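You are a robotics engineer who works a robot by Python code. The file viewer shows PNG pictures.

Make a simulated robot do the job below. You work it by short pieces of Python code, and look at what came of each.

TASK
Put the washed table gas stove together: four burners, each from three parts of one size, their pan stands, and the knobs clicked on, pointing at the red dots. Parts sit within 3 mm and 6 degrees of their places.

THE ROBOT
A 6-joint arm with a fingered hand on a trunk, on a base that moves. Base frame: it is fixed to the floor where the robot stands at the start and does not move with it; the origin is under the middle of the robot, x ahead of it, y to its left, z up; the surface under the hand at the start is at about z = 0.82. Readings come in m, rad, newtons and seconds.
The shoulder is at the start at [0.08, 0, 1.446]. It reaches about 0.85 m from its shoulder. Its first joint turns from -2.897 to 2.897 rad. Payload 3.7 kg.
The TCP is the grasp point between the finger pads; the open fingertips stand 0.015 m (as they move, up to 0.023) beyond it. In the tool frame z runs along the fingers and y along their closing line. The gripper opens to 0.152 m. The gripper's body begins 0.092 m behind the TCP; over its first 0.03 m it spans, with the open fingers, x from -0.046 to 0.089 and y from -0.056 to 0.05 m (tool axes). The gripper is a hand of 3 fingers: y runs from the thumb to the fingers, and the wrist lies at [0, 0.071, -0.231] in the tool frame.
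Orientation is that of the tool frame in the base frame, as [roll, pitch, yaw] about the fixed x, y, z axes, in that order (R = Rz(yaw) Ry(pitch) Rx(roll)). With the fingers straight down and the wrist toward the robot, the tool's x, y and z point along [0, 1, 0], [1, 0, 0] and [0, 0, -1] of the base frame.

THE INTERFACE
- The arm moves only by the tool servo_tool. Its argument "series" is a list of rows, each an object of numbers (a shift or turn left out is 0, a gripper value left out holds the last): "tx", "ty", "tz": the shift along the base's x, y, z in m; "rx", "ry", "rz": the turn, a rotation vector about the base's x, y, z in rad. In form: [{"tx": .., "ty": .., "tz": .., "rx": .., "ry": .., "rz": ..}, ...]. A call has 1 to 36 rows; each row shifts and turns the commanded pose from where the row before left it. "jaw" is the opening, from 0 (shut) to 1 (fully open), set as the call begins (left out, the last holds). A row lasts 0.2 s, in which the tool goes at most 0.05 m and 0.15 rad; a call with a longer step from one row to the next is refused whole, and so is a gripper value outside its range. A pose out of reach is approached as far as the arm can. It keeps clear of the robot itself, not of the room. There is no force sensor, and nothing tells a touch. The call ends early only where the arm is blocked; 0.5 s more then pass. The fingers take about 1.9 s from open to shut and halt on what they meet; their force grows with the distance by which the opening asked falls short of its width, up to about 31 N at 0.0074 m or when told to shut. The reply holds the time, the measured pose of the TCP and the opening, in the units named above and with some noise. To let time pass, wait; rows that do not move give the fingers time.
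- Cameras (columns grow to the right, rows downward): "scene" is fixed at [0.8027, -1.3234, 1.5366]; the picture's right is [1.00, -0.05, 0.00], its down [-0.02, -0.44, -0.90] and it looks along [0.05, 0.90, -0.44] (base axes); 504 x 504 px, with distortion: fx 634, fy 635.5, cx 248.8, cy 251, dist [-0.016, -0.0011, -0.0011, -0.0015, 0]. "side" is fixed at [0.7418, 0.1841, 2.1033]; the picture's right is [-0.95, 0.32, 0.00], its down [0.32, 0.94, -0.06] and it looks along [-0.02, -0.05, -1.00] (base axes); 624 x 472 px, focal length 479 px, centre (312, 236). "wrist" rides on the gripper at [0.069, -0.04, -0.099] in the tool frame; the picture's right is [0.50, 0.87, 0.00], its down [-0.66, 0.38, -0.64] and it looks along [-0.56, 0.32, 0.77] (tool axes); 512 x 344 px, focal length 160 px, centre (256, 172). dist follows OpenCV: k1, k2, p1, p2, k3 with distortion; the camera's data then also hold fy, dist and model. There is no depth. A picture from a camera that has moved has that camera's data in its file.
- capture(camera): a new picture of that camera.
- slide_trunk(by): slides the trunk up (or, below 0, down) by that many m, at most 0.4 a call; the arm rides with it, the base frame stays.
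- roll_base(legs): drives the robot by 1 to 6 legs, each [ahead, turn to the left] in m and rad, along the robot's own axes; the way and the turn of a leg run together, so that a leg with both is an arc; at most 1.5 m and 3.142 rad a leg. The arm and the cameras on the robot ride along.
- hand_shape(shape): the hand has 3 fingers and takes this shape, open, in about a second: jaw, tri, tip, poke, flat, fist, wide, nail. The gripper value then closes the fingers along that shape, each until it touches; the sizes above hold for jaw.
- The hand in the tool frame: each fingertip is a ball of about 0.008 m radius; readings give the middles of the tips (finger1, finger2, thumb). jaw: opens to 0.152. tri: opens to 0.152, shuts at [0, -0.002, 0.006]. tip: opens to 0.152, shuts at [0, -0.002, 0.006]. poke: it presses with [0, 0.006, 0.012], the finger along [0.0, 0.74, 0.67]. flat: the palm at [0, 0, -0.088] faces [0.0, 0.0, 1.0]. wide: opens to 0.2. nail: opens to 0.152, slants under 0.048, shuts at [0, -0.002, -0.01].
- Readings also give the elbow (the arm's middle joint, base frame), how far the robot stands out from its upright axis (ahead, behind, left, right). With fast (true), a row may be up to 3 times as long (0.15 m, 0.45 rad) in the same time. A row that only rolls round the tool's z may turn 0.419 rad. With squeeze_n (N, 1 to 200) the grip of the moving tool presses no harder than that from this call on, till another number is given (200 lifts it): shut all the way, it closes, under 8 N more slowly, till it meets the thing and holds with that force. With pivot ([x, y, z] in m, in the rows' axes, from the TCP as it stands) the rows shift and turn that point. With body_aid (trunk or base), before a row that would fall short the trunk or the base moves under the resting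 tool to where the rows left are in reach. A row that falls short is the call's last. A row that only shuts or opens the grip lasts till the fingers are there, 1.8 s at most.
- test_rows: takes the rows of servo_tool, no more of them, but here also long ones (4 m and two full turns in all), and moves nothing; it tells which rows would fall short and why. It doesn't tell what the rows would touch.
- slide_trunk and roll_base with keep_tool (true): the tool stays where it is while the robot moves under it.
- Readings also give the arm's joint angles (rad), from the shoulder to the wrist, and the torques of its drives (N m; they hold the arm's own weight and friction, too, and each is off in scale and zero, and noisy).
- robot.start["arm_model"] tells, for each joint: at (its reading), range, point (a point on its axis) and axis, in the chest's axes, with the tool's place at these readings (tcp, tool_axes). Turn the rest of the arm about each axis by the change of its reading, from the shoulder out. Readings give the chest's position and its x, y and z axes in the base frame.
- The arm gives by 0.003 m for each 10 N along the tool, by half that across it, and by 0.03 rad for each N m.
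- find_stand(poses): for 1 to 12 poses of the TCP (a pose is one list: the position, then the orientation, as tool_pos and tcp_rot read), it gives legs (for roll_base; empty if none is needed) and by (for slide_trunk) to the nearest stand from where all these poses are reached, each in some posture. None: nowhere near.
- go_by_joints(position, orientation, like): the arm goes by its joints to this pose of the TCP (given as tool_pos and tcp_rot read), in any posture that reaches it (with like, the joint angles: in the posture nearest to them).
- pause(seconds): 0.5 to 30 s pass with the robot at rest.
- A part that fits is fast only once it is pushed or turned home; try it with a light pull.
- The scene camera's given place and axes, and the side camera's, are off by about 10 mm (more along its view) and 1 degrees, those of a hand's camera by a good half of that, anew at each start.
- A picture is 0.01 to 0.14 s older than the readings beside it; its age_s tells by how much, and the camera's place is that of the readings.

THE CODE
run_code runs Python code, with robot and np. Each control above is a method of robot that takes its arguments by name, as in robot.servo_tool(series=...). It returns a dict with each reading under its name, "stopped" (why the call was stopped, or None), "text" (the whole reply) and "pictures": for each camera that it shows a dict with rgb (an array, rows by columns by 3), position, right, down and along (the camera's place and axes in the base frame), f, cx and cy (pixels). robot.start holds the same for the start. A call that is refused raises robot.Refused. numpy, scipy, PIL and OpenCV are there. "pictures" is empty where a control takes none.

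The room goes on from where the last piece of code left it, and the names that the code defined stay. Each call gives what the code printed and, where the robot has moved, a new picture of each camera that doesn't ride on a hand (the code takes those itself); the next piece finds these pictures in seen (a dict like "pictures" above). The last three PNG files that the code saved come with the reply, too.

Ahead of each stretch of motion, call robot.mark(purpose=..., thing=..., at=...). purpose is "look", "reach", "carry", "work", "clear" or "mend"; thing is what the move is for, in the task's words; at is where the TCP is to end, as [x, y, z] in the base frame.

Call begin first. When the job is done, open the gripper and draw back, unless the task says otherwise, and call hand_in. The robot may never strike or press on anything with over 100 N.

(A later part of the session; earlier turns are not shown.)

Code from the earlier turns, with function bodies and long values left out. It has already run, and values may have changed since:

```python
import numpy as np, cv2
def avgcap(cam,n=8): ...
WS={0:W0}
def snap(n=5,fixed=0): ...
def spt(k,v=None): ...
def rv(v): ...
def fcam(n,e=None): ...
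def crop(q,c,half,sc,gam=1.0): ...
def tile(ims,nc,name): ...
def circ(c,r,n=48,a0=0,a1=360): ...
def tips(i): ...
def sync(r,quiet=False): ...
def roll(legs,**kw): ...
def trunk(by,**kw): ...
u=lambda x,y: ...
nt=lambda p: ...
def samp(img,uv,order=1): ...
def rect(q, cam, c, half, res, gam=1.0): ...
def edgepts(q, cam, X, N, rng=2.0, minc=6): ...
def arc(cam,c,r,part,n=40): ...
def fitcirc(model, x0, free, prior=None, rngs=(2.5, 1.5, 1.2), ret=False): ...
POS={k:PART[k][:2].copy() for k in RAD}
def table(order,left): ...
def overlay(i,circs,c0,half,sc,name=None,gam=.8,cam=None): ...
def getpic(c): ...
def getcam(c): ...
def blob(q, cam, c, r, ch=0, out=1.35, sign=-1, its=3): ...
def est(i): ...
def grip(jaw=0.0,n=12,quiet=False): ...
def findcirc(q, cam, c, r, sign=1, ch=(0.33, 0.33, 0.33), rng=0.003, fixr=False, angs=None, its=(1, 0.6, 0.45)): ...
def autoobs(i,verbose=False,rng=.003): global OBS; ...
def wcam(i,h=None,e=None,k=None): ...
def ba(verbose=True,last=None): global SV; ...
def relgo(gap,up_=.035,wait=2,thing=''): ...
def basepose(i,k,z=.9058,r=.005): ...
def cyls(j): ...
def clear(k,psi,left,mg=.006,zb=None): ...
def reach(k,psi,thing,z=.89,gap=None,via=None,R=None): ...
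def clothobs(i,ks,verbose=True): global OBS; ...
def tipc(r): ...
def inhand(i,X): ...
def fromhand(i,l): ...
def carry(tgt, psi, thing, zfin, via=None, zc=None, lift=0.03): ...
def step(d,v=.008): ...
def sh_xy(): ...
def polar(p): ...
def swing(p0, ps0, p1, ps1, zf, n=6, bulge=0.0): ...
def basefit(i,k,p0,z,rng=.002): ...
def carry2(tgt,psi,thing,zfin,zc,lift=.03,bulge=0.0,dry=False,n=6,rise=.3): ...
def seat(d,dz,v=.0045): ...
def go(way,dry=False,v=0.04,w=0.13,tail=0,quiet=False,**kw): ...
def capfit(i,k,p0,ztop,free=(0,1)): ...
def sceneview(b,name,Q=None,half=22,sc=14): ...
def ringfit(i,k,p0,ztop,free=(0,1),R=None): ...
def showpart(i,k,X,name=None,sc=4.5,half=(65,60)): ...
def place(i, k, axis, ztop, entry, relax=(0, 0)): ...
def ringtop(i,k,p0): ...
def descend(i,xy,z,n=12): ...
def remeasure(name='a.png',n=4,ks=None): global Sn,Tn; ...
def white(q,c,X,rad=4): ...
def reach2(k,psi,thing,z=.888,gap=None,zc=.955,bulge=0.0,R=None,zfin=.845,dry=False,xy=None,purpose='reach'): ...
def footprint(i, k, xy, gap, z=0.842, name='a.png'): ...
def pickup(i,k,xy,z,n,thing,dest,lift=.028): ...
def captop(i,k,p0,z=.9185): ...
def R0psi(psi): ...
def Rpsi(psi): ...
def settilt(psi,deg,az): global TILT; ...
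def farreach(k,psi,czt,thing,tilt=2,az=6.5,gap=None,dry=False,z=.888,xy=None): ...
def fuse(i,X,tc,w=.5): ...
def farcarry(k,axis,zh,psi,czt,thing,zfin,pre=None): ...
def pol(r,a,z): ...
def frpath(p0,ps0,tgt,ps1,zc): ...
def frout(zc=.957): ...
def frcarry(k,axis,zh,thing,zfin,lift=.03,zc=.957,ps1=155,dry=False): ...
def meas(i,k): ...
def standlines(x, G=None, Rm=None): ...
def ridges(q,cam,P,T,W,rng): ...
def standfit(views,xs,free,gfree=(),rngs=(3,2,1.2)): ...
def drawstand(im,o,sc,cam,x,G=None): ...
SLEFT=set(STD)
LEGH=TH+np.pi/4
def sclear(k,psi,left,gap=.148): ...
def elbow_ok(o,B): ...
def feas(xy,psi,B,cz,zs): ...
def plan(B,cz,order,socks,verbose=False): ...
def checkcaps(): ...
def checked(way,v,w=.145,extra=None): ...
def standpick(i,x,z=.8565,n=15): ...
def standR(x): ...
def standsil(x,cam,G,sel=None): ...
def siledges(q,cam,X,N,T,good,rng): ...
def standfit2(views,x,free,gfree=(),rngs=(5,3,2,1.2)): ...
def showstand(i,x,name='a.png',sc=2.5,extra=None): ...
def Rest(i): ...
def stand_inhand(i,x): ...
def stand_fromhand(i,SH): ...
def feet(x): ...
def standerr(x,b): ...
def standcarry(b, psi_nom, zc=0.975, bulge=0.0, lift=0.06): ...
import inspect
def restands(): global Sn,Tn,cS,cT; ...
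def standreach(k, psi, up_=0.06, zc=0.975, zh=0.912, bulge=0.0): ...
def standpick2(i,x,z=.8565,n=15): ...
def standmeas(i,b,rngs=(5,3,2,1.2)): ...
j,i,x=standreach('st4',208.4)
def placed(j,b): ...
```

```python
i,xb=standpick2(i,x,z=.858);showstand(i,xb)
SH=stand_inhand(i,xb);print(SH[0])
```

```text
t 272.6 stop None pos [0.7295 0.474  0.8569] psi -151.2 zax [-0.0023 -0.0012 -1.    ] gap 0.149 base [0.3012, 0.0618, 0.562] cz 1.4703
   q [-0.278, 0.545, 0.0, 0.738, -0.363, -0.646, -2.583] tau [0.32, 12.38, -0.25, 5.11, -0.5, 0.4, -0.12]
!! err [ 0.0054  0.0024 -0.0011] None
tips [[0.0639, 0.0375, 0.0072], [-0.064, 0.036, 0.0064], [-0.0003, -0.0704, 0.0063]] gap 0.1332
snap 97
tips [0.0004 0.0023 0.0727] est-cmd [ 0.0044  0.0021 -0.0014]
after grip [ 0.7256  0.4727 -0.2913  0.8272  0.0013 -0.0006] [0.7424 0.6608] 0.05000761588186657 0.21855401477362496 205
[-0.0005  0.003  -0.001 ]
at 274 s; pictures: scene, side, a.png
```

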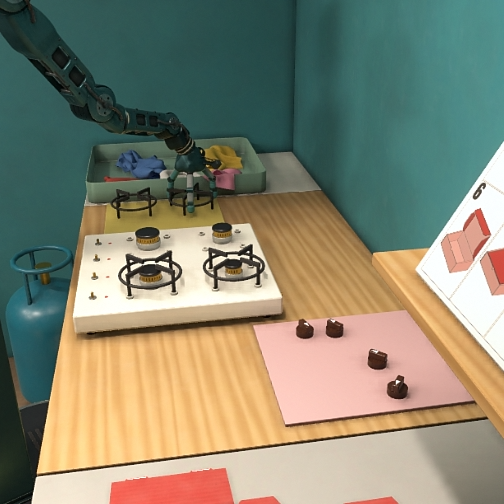

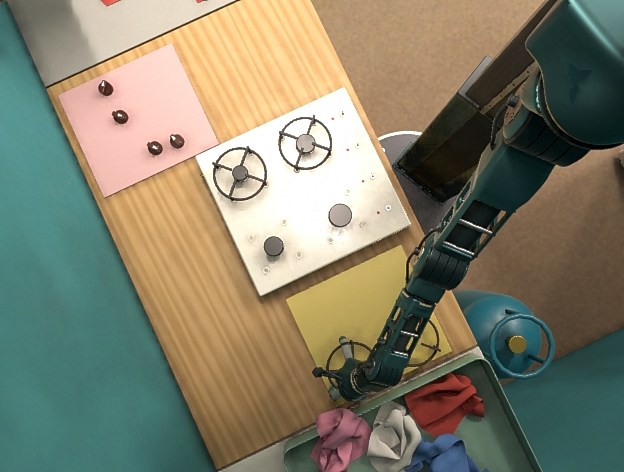

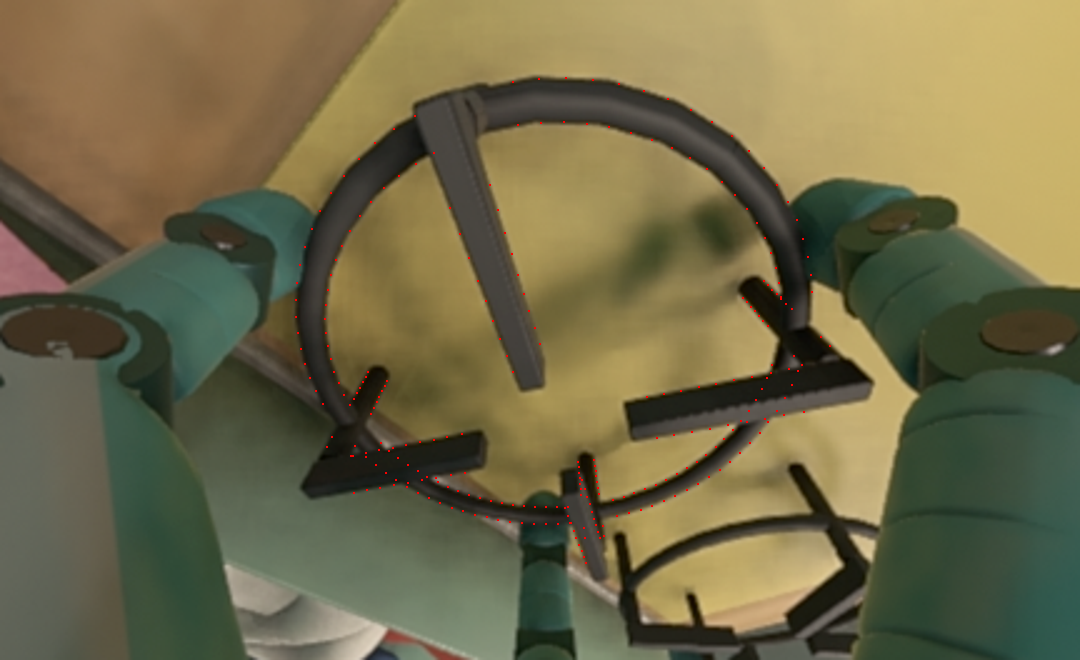

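```python
SLEFT.discard('st4')
i=standcarry('BL',96.5,lift=.05,zc=.968)
x=standmeas(i,'BL')
```

```text
psi 96.99370429918085
n=19 minmargin 0.29 elbowz 1.174 maxdq 0.16 dmax 0.586 every row is in reach
t 278.4 stop None pos [0.815  0.1116 0.9221] psi 97.3 zax [ 0.0015  0.0038 -1.    ] gap 0.131 base [0.3012, 0.0618, 0.562] cz 1.4693
   q [0.394, 0.445, 0.0, 1.168, -0.696, -1.627, -1.562] tau [-0.07, 12.12, -0.48, 5.04, -1.12, 0.09, 0.06]
snap 98
['BL_br']
pose corr [-0.137  -0.4231 -0.1187 -0.0163  0.017  -0.0385] est-cmd [ 0.0023  0.001  -0.0014]
[ 0.8148  0.1139 -2.2393  0.8924  0.0057 -0.0012] 0.24752295537089017 193 (array([-0.0021, -0.0007]), np.float64(-0.0035873998391755535), array([0.8921, 0.8922, 0.8928, 0.8926]))
at 278 s; pictures: scene, side, a.png
```

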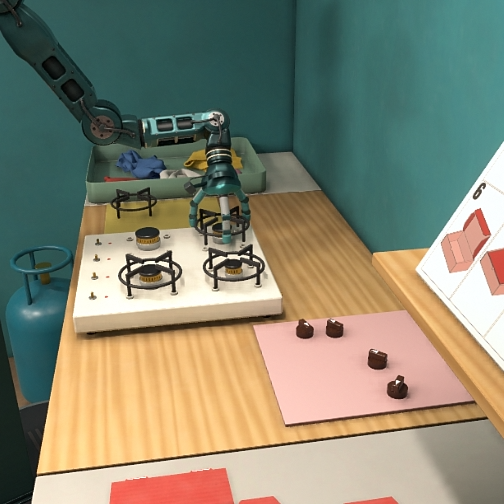

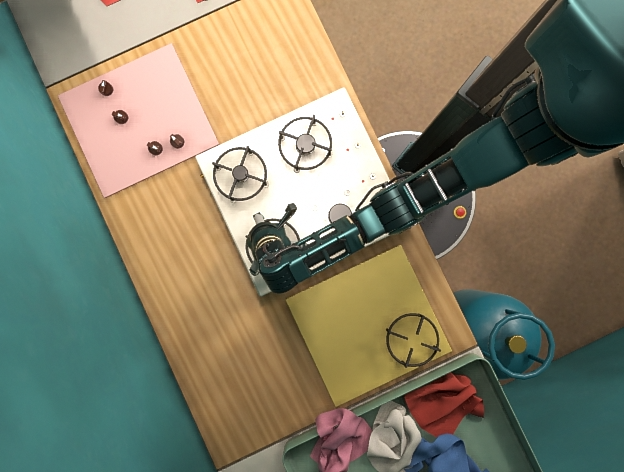

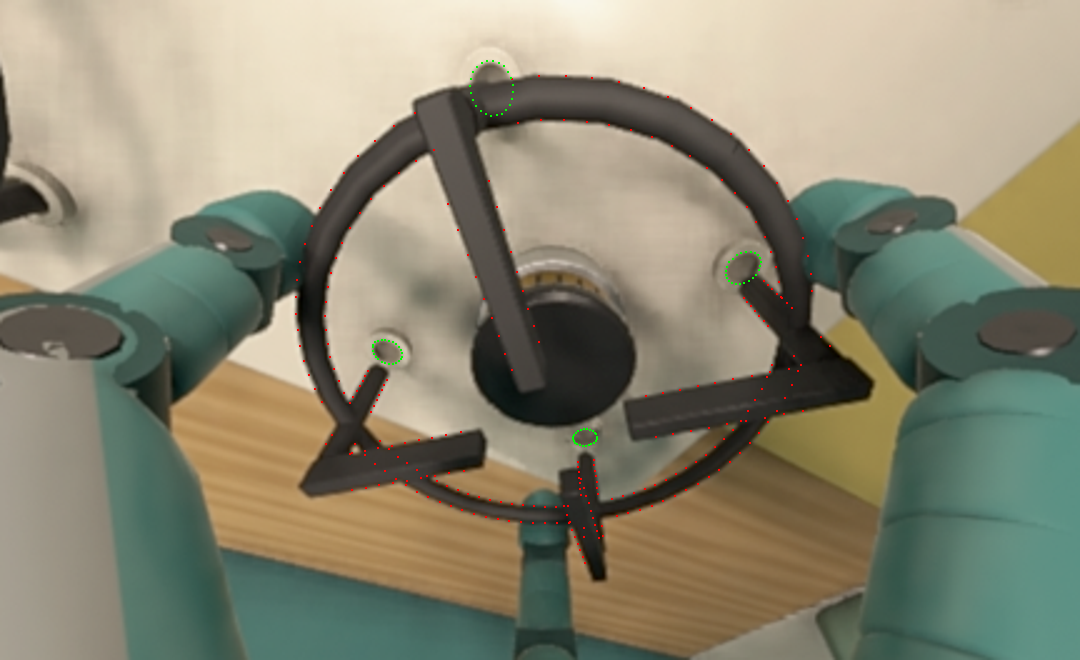

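```python
SH=stand_inhand(i,x)
i=step([-.0021,-.0008,-.005]);x=standmeas(i,'BL',(3,2,1.2))
d,dy,fz=standerr(x,'BL')
if np.linalg.norm(d)<.0013 and abs(dy)<.01:
    SH=stand_inhand(i,x)
    i=seat(.6*d-[.0003,0],.8805-fz.mean());x=standmeas(i,'BL',(3,2,1.2))
```

```text
t 279.1 stop None pos [0.8135 0.1089 0.9164] psi 97.3 zax [ 0.0015  0.0038 -1.    ] gap 0.1311 base [0.3012, 0.0618, 0.562] cz 1.4693
   q [0.396, 0.438, 0.0, 1.161, -0.696, -1.616, -1.555] tau [0.31, 11.73, -0.53, 5.14, -1.07, 0.04, 0.0]
snap 99
pose corr [0. 0. 0. 0. 0. 0.] est [0.8135 0.1089 0.9164]
[ 0.8136  0.1116 -2.2378  0.8867  0.0077 -0.0007] 0.21339152310414516 197 (array([-0.0008,  0.0015]), np.float64(-0.005008807465639364), array([0.8863, 0.8864, 0.8871, 0.887 ]))
at 279 s; pictures: scene, side, a.png
```

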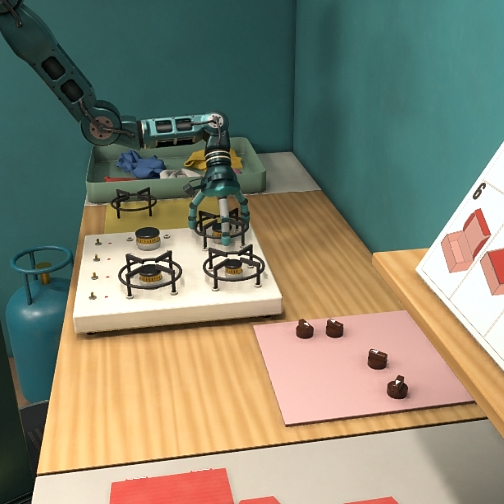

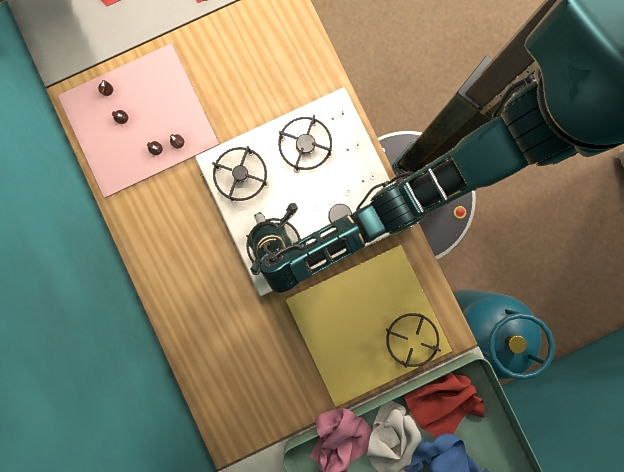

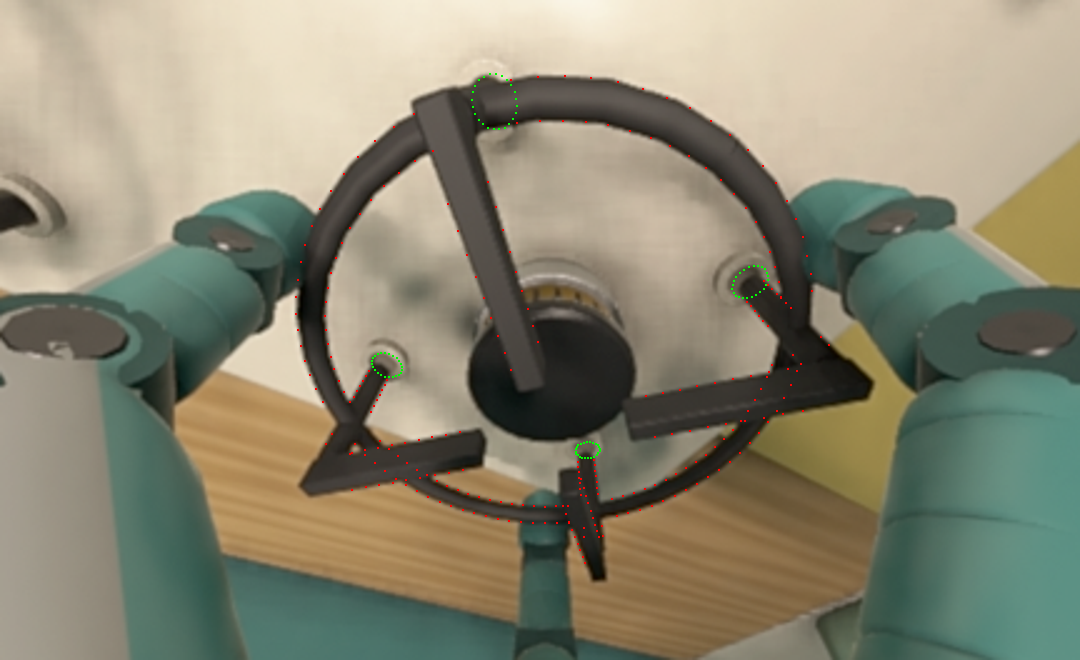

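```python
SH=stand_inhand(i,x)
i=seat([-.0005,.0002],-.0062);x=standmeas(i,'BL',(3,2,1.2))
```

```text
t 280.0 stop None pos [0.8124 0.1108 0.911 ] psi 97.3 zax [ 0.0038  0.0021 -1.    ] gap 0.1306 base [0.3012, 0.0618, 0.562] cz 1.4693
   q [0.393, 0.44, 0.0, 1.134, -0.695, -1.599, -1.538] tau [0.21, 12.68, -0.49, 5.28, -1.11, -0.03, -0.03]
snap 100
est [0.8124 0.1108 0.911 ] est-cmd [ 0.0024  0.0012 -0.0012] tips [-0.0001  0.002   0.0724]
[ 0.8124  0.1136 -2.2389  0.8814  0.006  -0.0049] 0.28215634309719273 196 (array([ 0.0002, -0.0005]), np.float64(-0.003929378090593794), array([0.8809, 0.8814, 0.8819, 0.8814]))
at 280 s; pictures: scene, side, a.png
```

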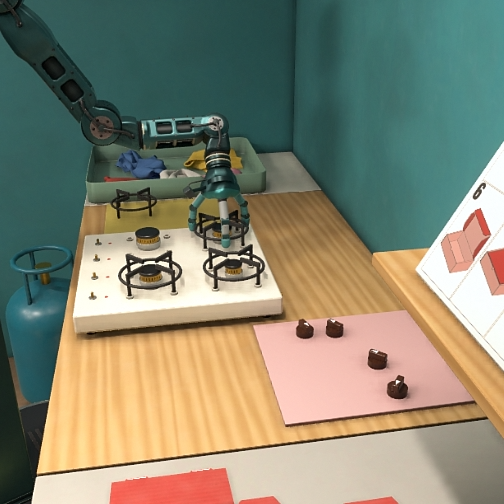

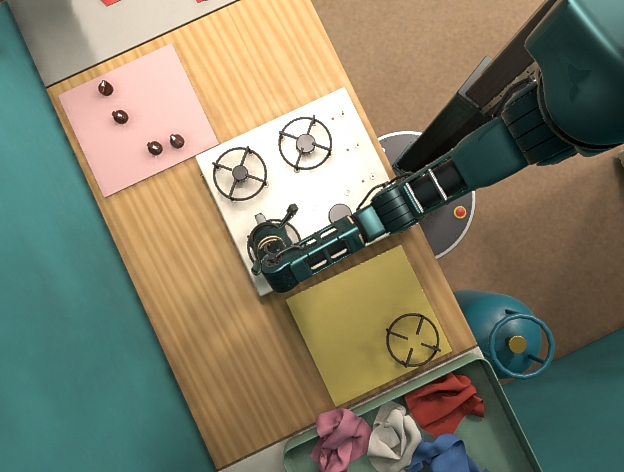

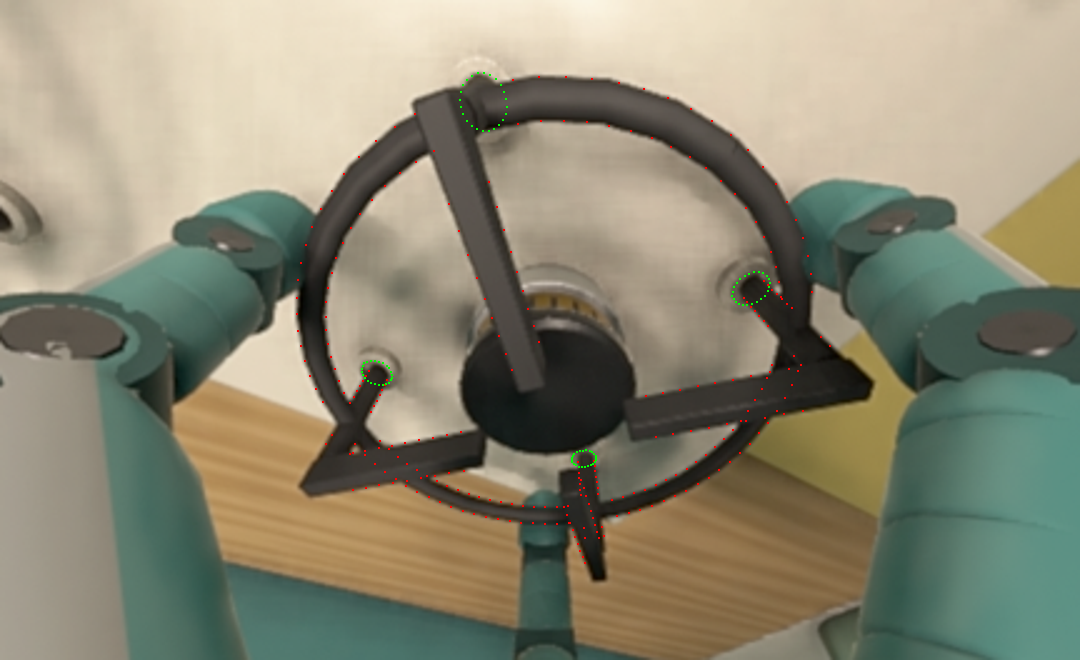

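```python
new=restands()
j,i,x=standreach('st3',216.4,zc=.97)
showstand(i,x)
placed(j,'BL')
```

```text
st3 [-0.114  -0.0269] -0.01365729569856724
n=20 minmargin 0.24 elbowz 1.134 maxdq 0.08 dmax 0.547 every row is in reach
t 282.7 stop None pos [0.8111 0.1117 0.9723] psi 97.3 zax [ 0.0038  0.0021 -1.    ] gap 0.152 base [0.3012, 0.0618, 0.562] cz 1.4693
   q [0.393, 0.436, 0.0, 1.375, -0.714, -1.777, -1.689] tau [0.75, 11.76, -0.39, 4.1, -0.83, 0.03, -0.03]
snap 101
t 286.6 stop None pos [0.5596 0.4546 0.9128] psi -143.3 zax [ 0.0023 -0.0021 -1.    ] gap 0.1495 base [0.3012, 0.0618, 0.562] cz 1.4693
   q [-0.595, 0.103, 0.0, 1.637, -0.358, -1.136, -2.576] tau [-0.19, 7.61, 0.11, 4.6, -0.61, 0.55, 0.06]
snap 102
fit [ 0.5566  0.4543 -0.6767  0.8275  0.      0.    ] 0.29733621632582186 233 vs fixed [-0.6034 -0.1831] -0.14975314240418336 est-cmd [0.0024 0.0001 0.0008] tips [-0.     -0.0002  0.0825]
placed [ 0.8116  0.1144 -0.6695  0.8785  0.0008  0.0019] 0.2895386224153863 226 (array([ 0.0012, -0.0011]), np.float64(-0.0025388926728093786), array([0.8783, 0.8784, 0.8786, 0.8785]))
at 287 s; pictures: scene, side, a.png, b.png
```

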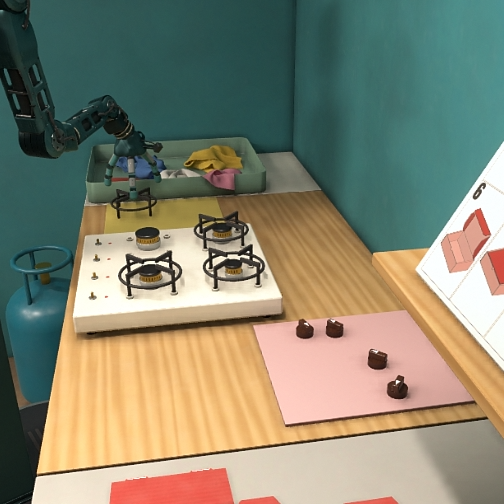

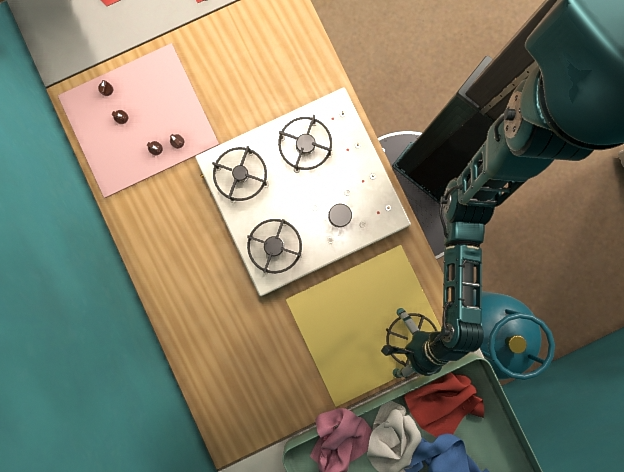

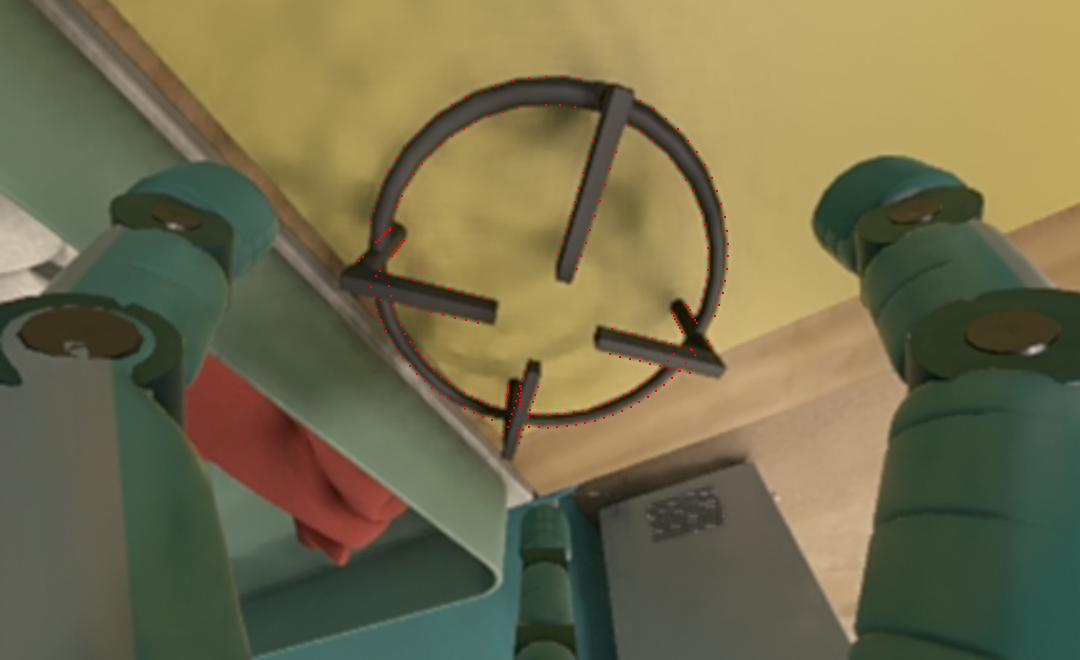

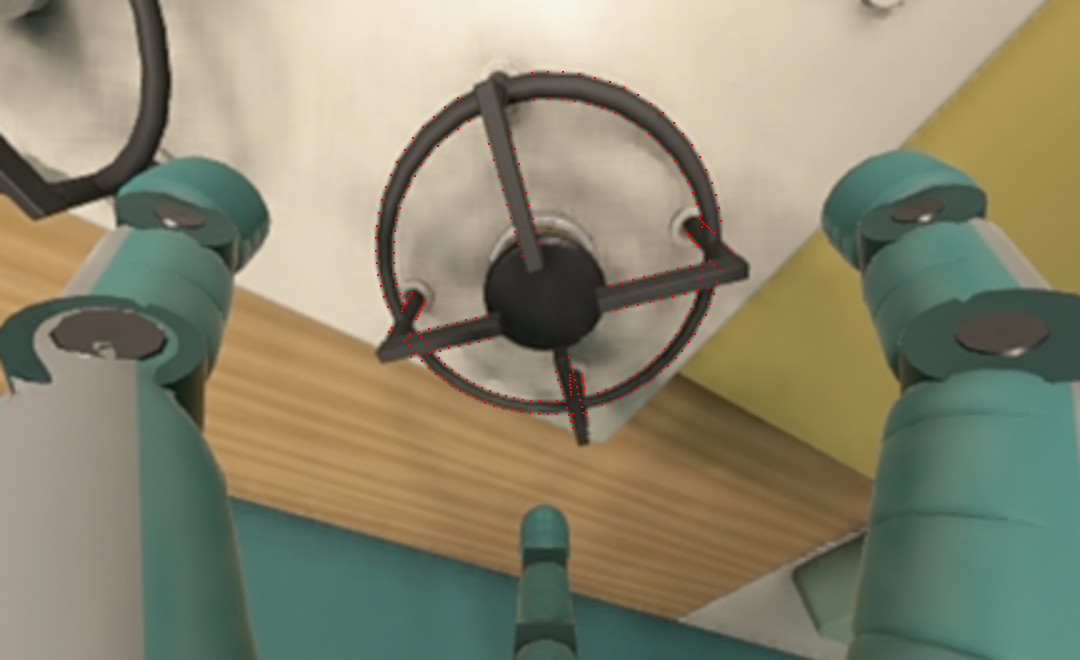

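```python
i,xb=standpick2(i,x,z=.8575);showstand(i,xb)
SH=stand_inhand(i,xb);print(SH[0])
```

```text
t 288.1 stop None pos [0.5582 0.4563 0.8555] psi -143.3 zax [ 0.0023 -0.0021 -1.    ] gap 0.1495 base [0.3012, 0.0618, 0.562] cz 1.4693
   q [-0.602, 0.119, 0.0, 1.398, -0.414, -0.93, -2.47] tau [-0.3, 8.84, -0.58, 4.87, -0.7, 0.57, 0.0]
tips [[0.065, 0.038, 0.0072], [-0.0612, 0.0346, 0.006], [-0.0007, -0.0706, 0.0071]] gap 0.1297
snap 103
tips [0.0028 0.0014 0.0721] est-cmd [ 0.0026  0.0024 -0.0019]
after grip [ 0.5574  0.4544 -0.6801  0.8278  0.      0.005 ] [0.8    0.0857] -0.19455233918815243 0.29120502486860067 193
[ 0.0014  0.0019 -0.0026]
at 290 s; pictures: scene, side, a.png
```

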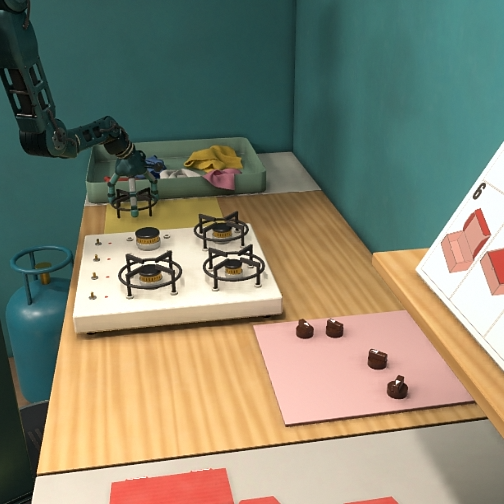

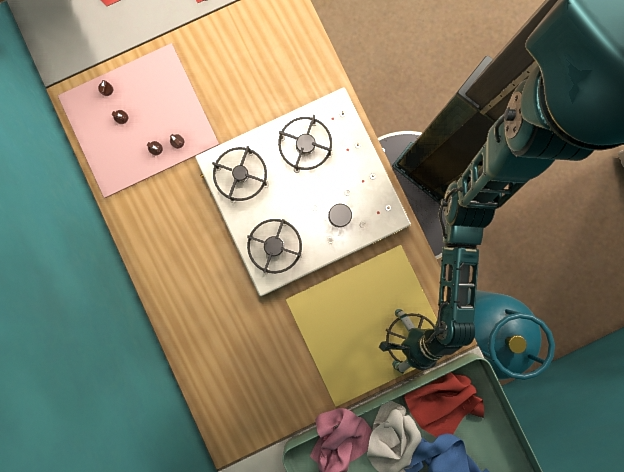

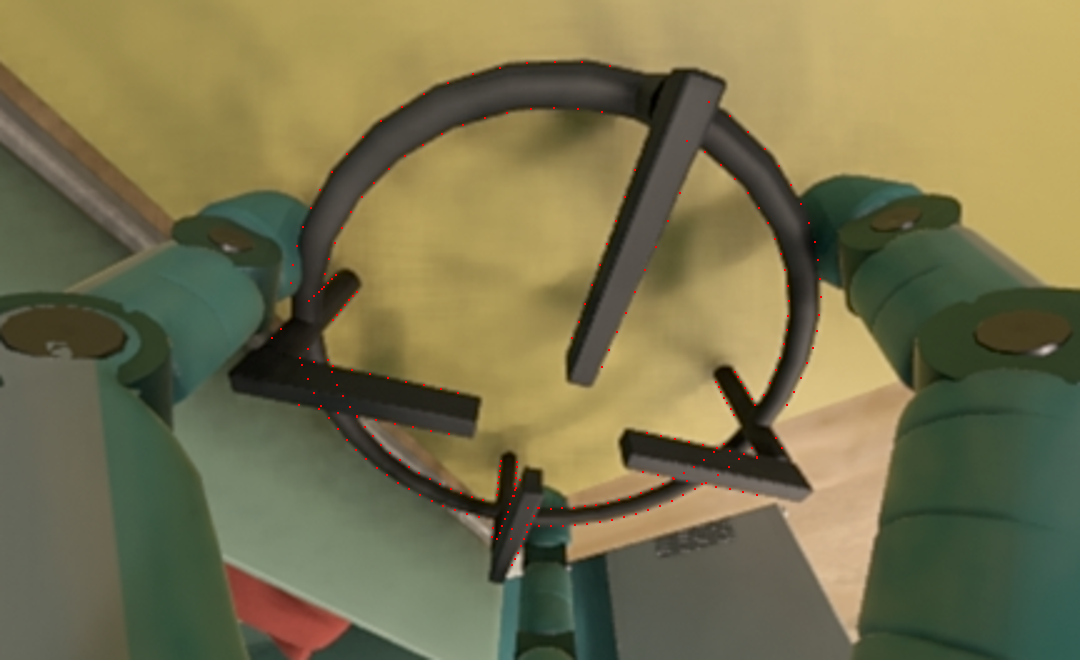

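```python
SLEFT.discard('st3')
i=standcarry('FL',126.5,lift=.05,zc=.97)
x=standmeas(i,'FL')
```

```text
psi 127.29243538708651
n=16 minmargin 0.43 elbowz 1.126 maxdq 0.13 dmax 0.507 every row is in reach
t 293.6 stop None pos [0.6379 0.093  0.9202] psi 127.6 zax [ 0.0005  0.0009 -1.    ] gap 0.1289 base [0.3012, 0.0618, 0.562] cz 1.4691
   q [0.377, -0.201, 0.0, 1.991, -0.616, -1.454, -2.07] tau [0.51, 5.15, -0.2, 5.56, -0.91, 0.5, -0.02]
snap 104
['FL_fl']
pose corr [-0.1709  0.3575  0.3244  0.039   0.0362 -0.0186] est-cmd [ 0.0015  0.0008 -0.0013]
[ 0.6354  0.0938 -2.2386  0.8925  0.0206 -0.0016] 0.27813005967616733 209 (array([-0.0015, -0.0013]), np.float64(-0.004243873052996783), array([0.8914, 0.8917, 0.8936, 0.8932]))
at 294 s; pictures: scene, side, a.png
```

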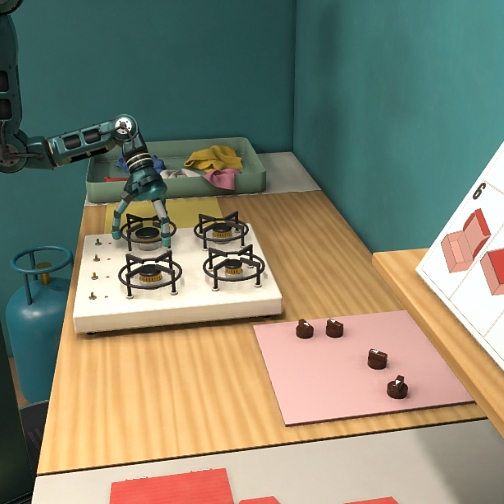

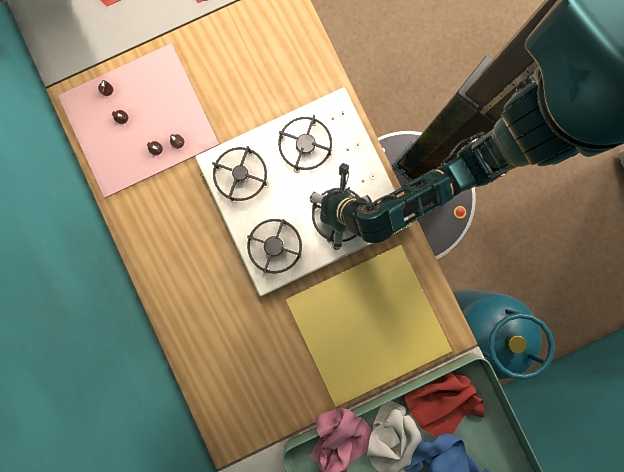

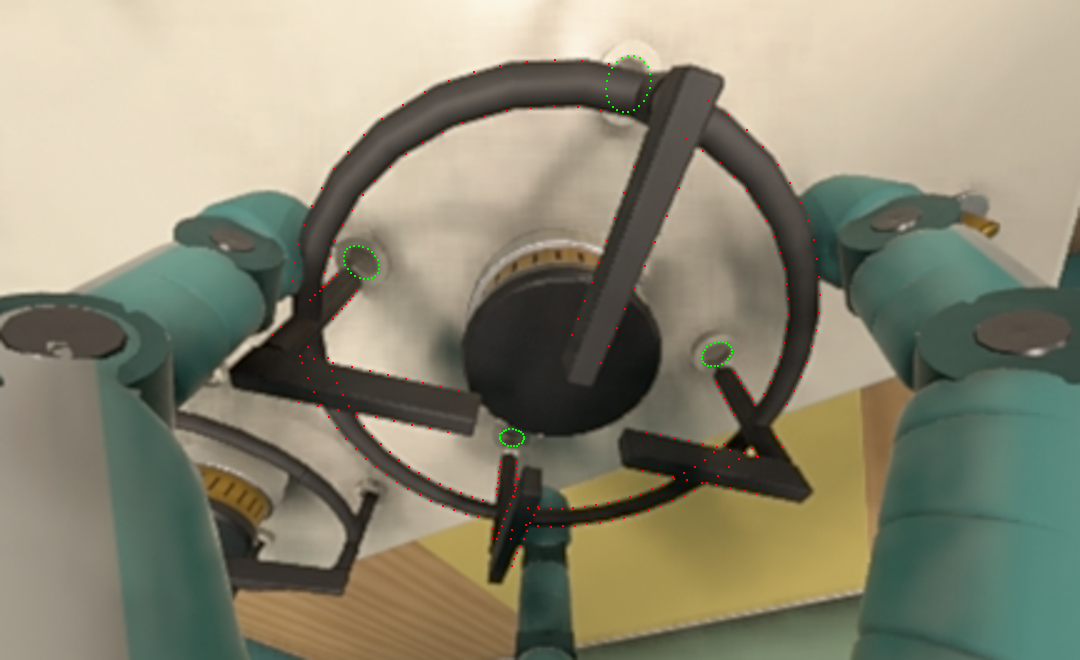

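```python
SH=stand_inhand(i,x)
i=step([-.0016,-.0013,-.0046]);x=standmeas(i,'FL',(3,2,1.2))
d,dy,fz=standerr(x,'FL')
if np.linalg.norm(d)<.0013 and abs(dy)<.01:
    SH=stand_inhand(i,x)
    i=seat(.6*d-[.0002,0],.8810-fz.mean());x=standmeas(i,'FL',(3,2,1.2))
```

```text
t 294.3 stop None pos [0.6374 0.0924 0.9154] psi 127.6 zax [ 0.0005  0.0009 -1.    ] gap 0.1289 base [0.3012, 0.0618, 0.562] cz 1.4691
   q [0.38, -0.206, 0.0, 1.976, -0.616, -1.433, -2.061] tau [-0.12, 2.94, -0.67, 5.81, -1.0, 0.35, -0.02]
snap 105
pose corr [0. 0. 0. 0. 0. 0.] est [0.6374 0.0924 0.9154]
[ 0.6351  0.0928 -2.2388  0.8874  0.0203 -0.0019] 0.2404433071660524 207 (array([-0.0012, -0.0003]), np.float64(-0.004101290895283327), array([0.8863, 0.8867, 0.8885, 0.8881]))
t 295.2 stop None pos [0.6366 0.0932 0.9094] psi 127.6 zax [ 0.0005  0.0009 -1.    ] gap 0.1288 base [0.3012, 0.0618, 0.562] cz 1.4691
   q [0.379, -0.211, 0.0, 1.957, -0.618, -1.415, -2.046] tau [0.53, 4.48, -0.7, 5.54, -1.0, 0.46, 0.06]
snap 106
est [0.6366 0.0932 0.9094] est-cmd [ 0.0029  0.0021 -0.0014] tips [0.0028 0.0015 0.0721]
[ 0.6342  0.0937 -2.2385  0.8814  0.0208 -0.0016] 0.24799506188373593 200 (array([-0.0003, -0.0012]), np.float64(-0.004375702651254976), array([0.8803, 0.8806, 0.8825, 0.8821]))
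at 295 s; pictures: scene, side, a.png
```

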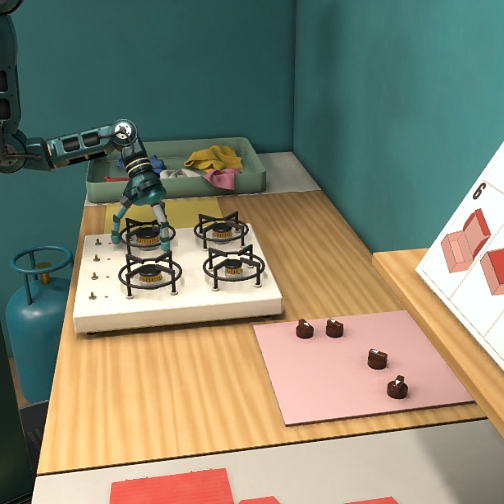

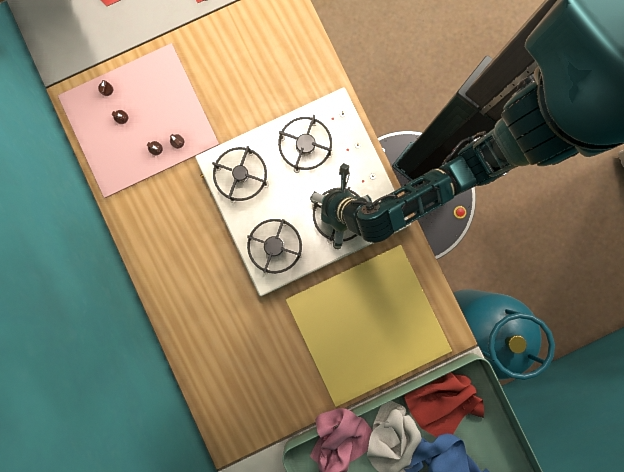

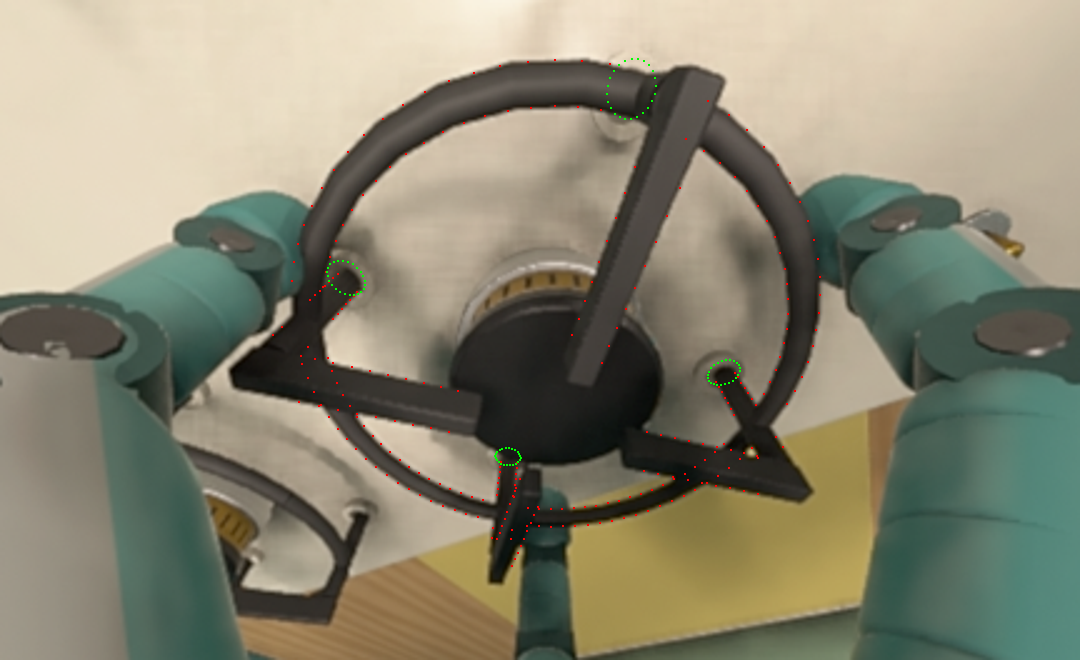

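```python
relgo(.150,.062,wait=2,thing='pan stand')
j=snap(8,0);placed(j,'FL')
Sn=avgcap('scene',12);Tn=avgcap('side',12);cS=fcam('S');cT=fcam('T')
print({k:POS[k] for k in POS if 'knob' in k})
```

```text
t 298.0 stop None pos [0.6361 0.0931 0.9711] psi 127.6 zax [ 0.0005  0.0009 -1.    ] gap 0.1515 base [0.3012, 0.0618, 0.562] cz 1.4691
   q [0.372, -0.182, 0.0, 2.168, -0.613, -1.614, -2.18] tau [-0.23, 3.83, -0.72, 4.26, -0.88, 0.3, 0.06]
snap 107
placed [ 0.6336  0.0922 -0.6684  0.8792  0.0011  0.0011] 0.2917605079686869 224 (array([0.0005, 0.0009]), np.float64(-0.003629296495435419), array([0.8791, 0.8792, 0.8793, 0.8792]))
{'knobA': array([ 1.1118, -0.4375]), 'knobB': array([ 1.0969, -0.3516]), 'knobC': array([ 0.9742, -0.2398]), 'knobD': array([ 1.0352, -0.2408])}
at 298 s; pictures: scene, side, b.png
```

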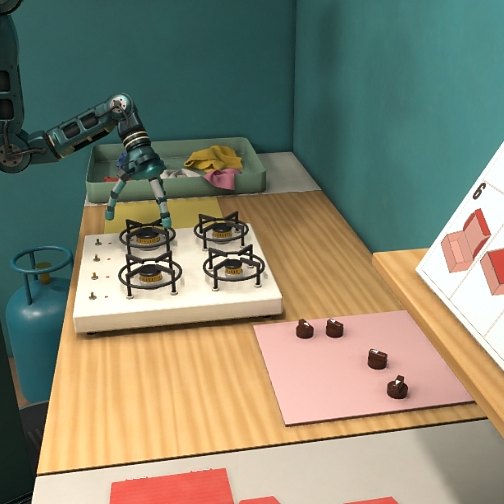

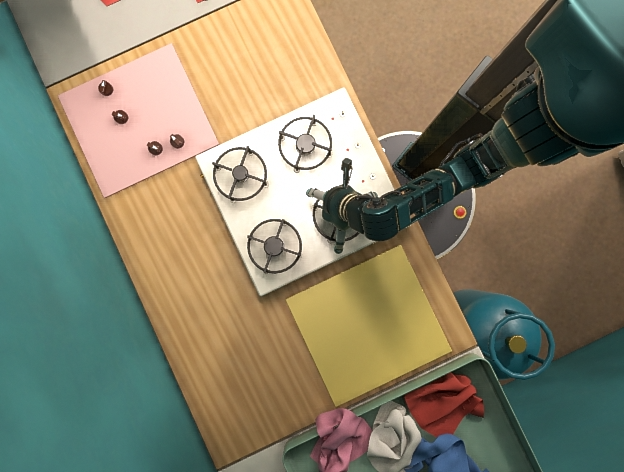

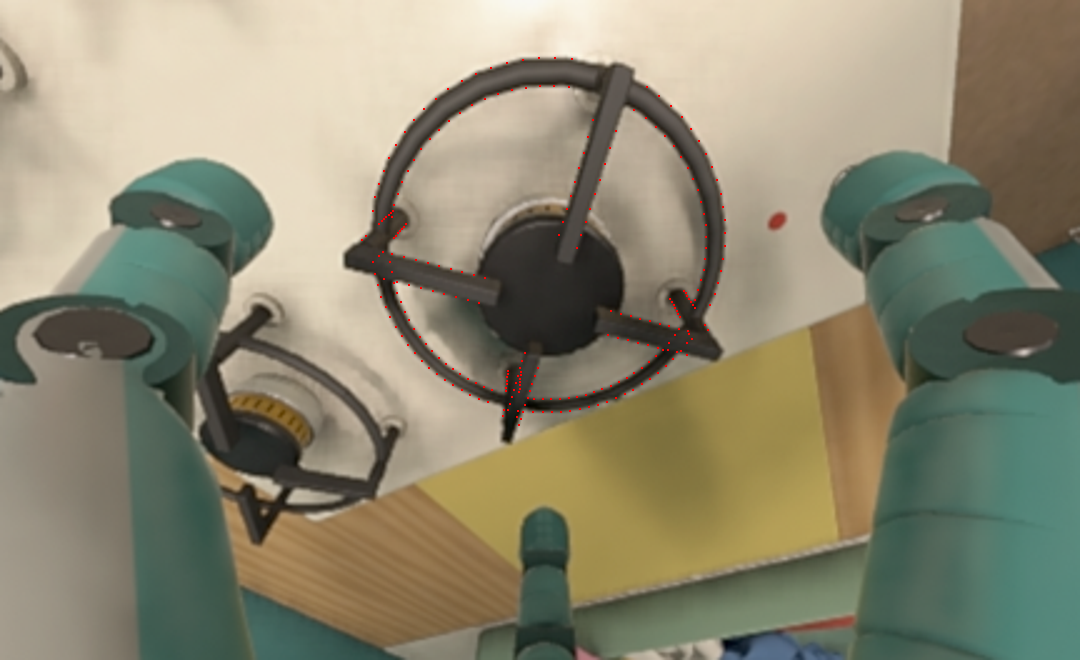

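```python
def best_views(P,n=6,lo=0,mind=0):
    o=[]
    for k in WS:
        if k<lo: continue
        c=wcam(k);v=P-c.pos;uv=c.proj(P)
        if v@c.R[:,2]<=0 if hasattr(c,'R') and False else False: continue
        if 15<uv[0]<497 and 12<uv[1]<330 and np.linalg.norm(c.proj(P+.001*v)-uv)<.01: o.append((np.linalg.norm(v),k,uv))
    return sorted(o,key=lambda t:t[0])[:n]
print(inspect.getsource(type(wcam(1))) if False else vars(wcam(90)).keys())
ims=[];lab=[]
for s in range(4):
    P=spt('wa%d'%s)+[0,0,.008]
    for d,k,uv in best_views(P,8):
        ims.append(crop(WS[k],uv,24,5,.9)[0]);lab.append((s,k,round(d,3)))
print(lab);tile(ims,8,'a.png')
out=remeasure('b.png',8)
```

```text
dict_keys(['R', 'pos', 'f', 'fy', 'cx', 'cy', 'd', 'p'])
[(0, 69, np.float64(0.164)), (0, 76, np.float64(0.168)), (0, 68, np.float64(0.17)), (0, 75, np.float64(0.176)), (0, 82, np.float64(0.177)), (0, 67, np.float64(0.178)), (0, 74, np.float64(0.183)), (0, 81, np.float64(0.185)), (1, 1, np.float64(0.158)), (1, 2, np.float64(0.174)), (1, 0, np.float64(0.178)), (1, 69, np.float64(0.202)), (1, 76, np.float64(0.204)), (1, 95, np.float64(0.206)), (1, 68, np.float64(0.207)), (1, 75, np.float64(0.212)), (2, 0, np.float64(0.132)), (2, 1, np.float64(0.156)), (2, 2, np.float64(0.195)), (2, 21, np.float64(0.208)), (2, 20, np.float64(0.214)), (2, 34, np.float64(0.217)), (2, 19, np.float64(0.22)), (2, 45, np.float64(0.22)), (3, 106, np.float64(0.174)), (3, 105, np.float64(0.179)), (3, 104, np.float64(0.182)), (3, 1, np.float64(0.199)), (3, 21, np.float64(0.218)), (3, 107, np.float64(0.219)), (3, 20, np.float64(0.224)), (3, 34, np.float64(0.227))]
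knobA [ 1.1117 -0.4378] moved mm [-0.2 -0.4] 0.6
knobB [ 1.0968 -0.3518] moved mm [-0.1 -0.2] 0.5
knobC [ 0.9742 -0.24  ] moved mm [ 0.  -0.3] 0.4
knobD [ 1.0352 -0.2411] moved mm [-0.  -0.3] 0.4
at 298 s; pictures: a.png, b.png
```

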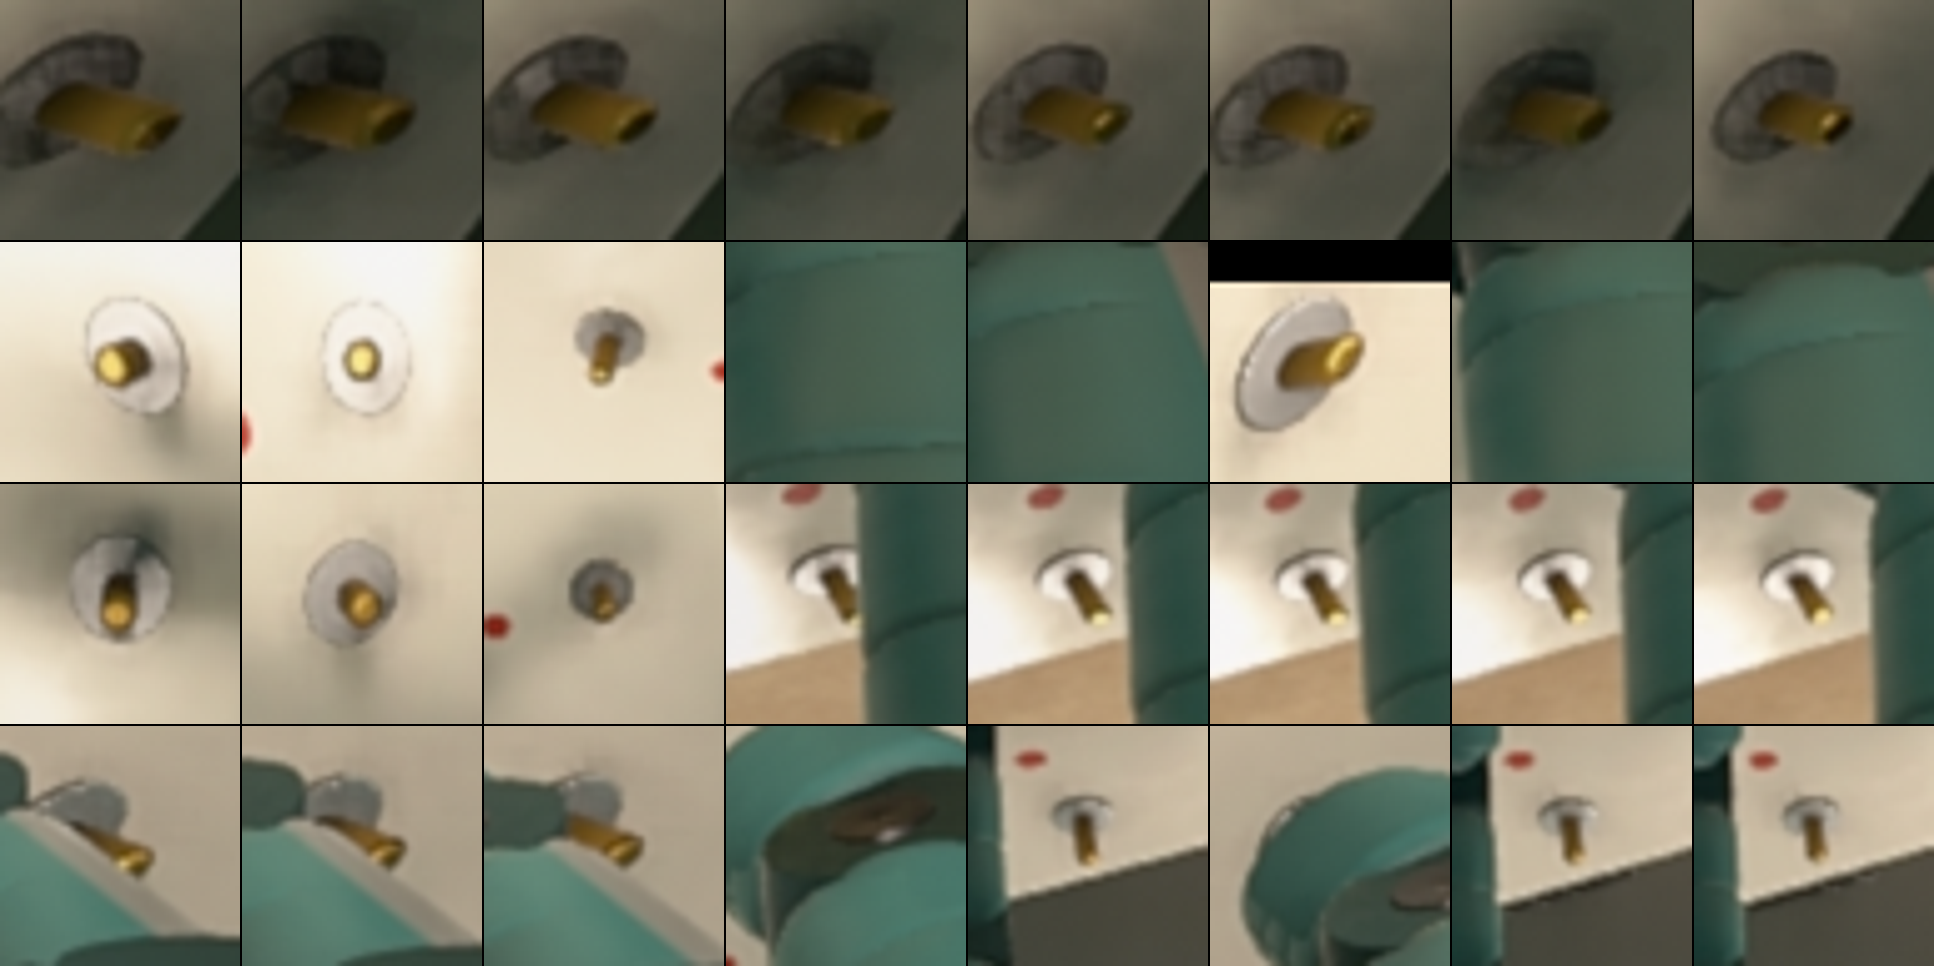

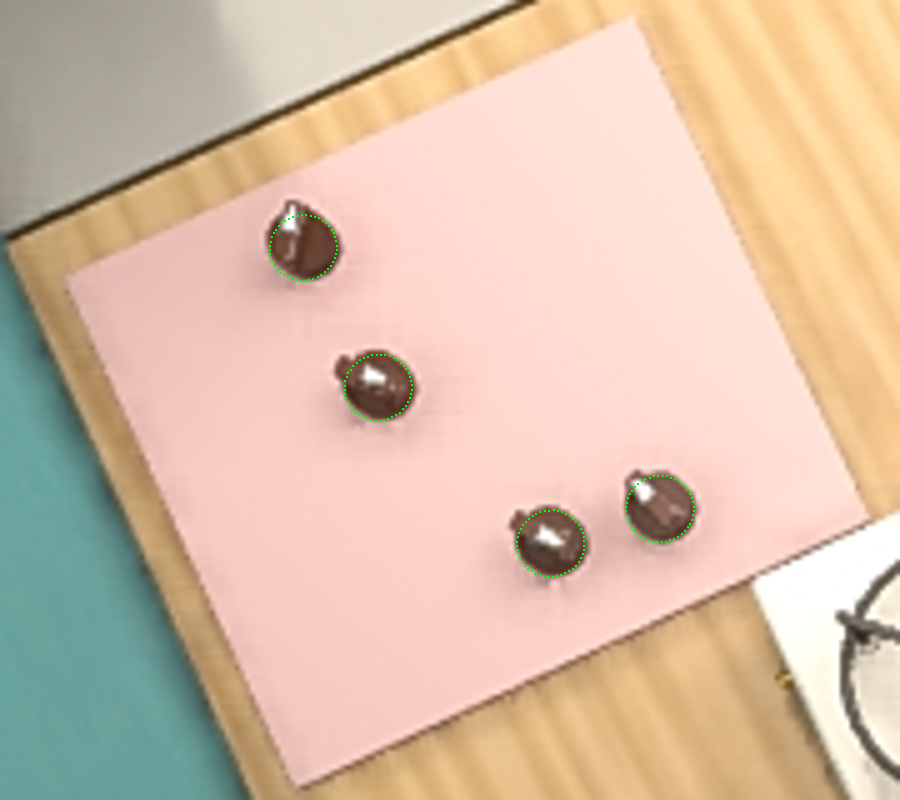

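```python
ims=[];lab=[]
for k in ('knobA','knobB','knobC','knobD'):
    P=np.r_[POS[k],.845]
    L=[]
    for d,j,uv in best_views(P,80):
        a=WS[j]['rgb'][int(uv[1])-3:int(uv[1])+4,int(uv[0])-3:int(uv[0])+4].reshape(-1,3).astype(float).mean(0)
        if a[0]>a[1]+4: L.append((d,j,uv))
    for d,j,uv in (L[:5]+L[-1:]*5)[:5]:
        ims.append(crop(WS[j],uv,48,3.5,.7)[0]);lab.append((k[-1],j,round(float(d),3)))
print(lab);tile(ims,5,'a.png')
ims=[]
for k in ('knobA','knobB','knobC','knobD'):
    ims.append(rect(Tn,cT,np.r_[POS[k],.857],.035,.0002,.8))
for k in ('knobA','knobB','knobC','knobD'):
    ims.append(rect(Sn,cS,np.r_[POS[k],.857],.035,.0002,.8))
tile(ims,4,'b.png')
```

```text
[('A', 7, 0.147), ('A', 18, 0.163), ('A', 6, 0.185), ('A', 24, 0.205), ('A', 66, 0.216), ('B', 60, 0.139), ('B', 18, 0.17), ('B', 72, 0.2), ('B', 17, 0.201), ('B', 31, 0.208), ('C', 79, 0.145), ('C', 78, 0.177), ('C', 31, 0.196), ('C', 30, 0.22), ('C', 17, 0.238), ('D', 40, 0.143), ('D', 24, 0.157), ('D', 25, 0.172), ('D', 23, 0.188), ('D', 79, 0.193)]
at 298 s; pictures: a.png, b.png
```

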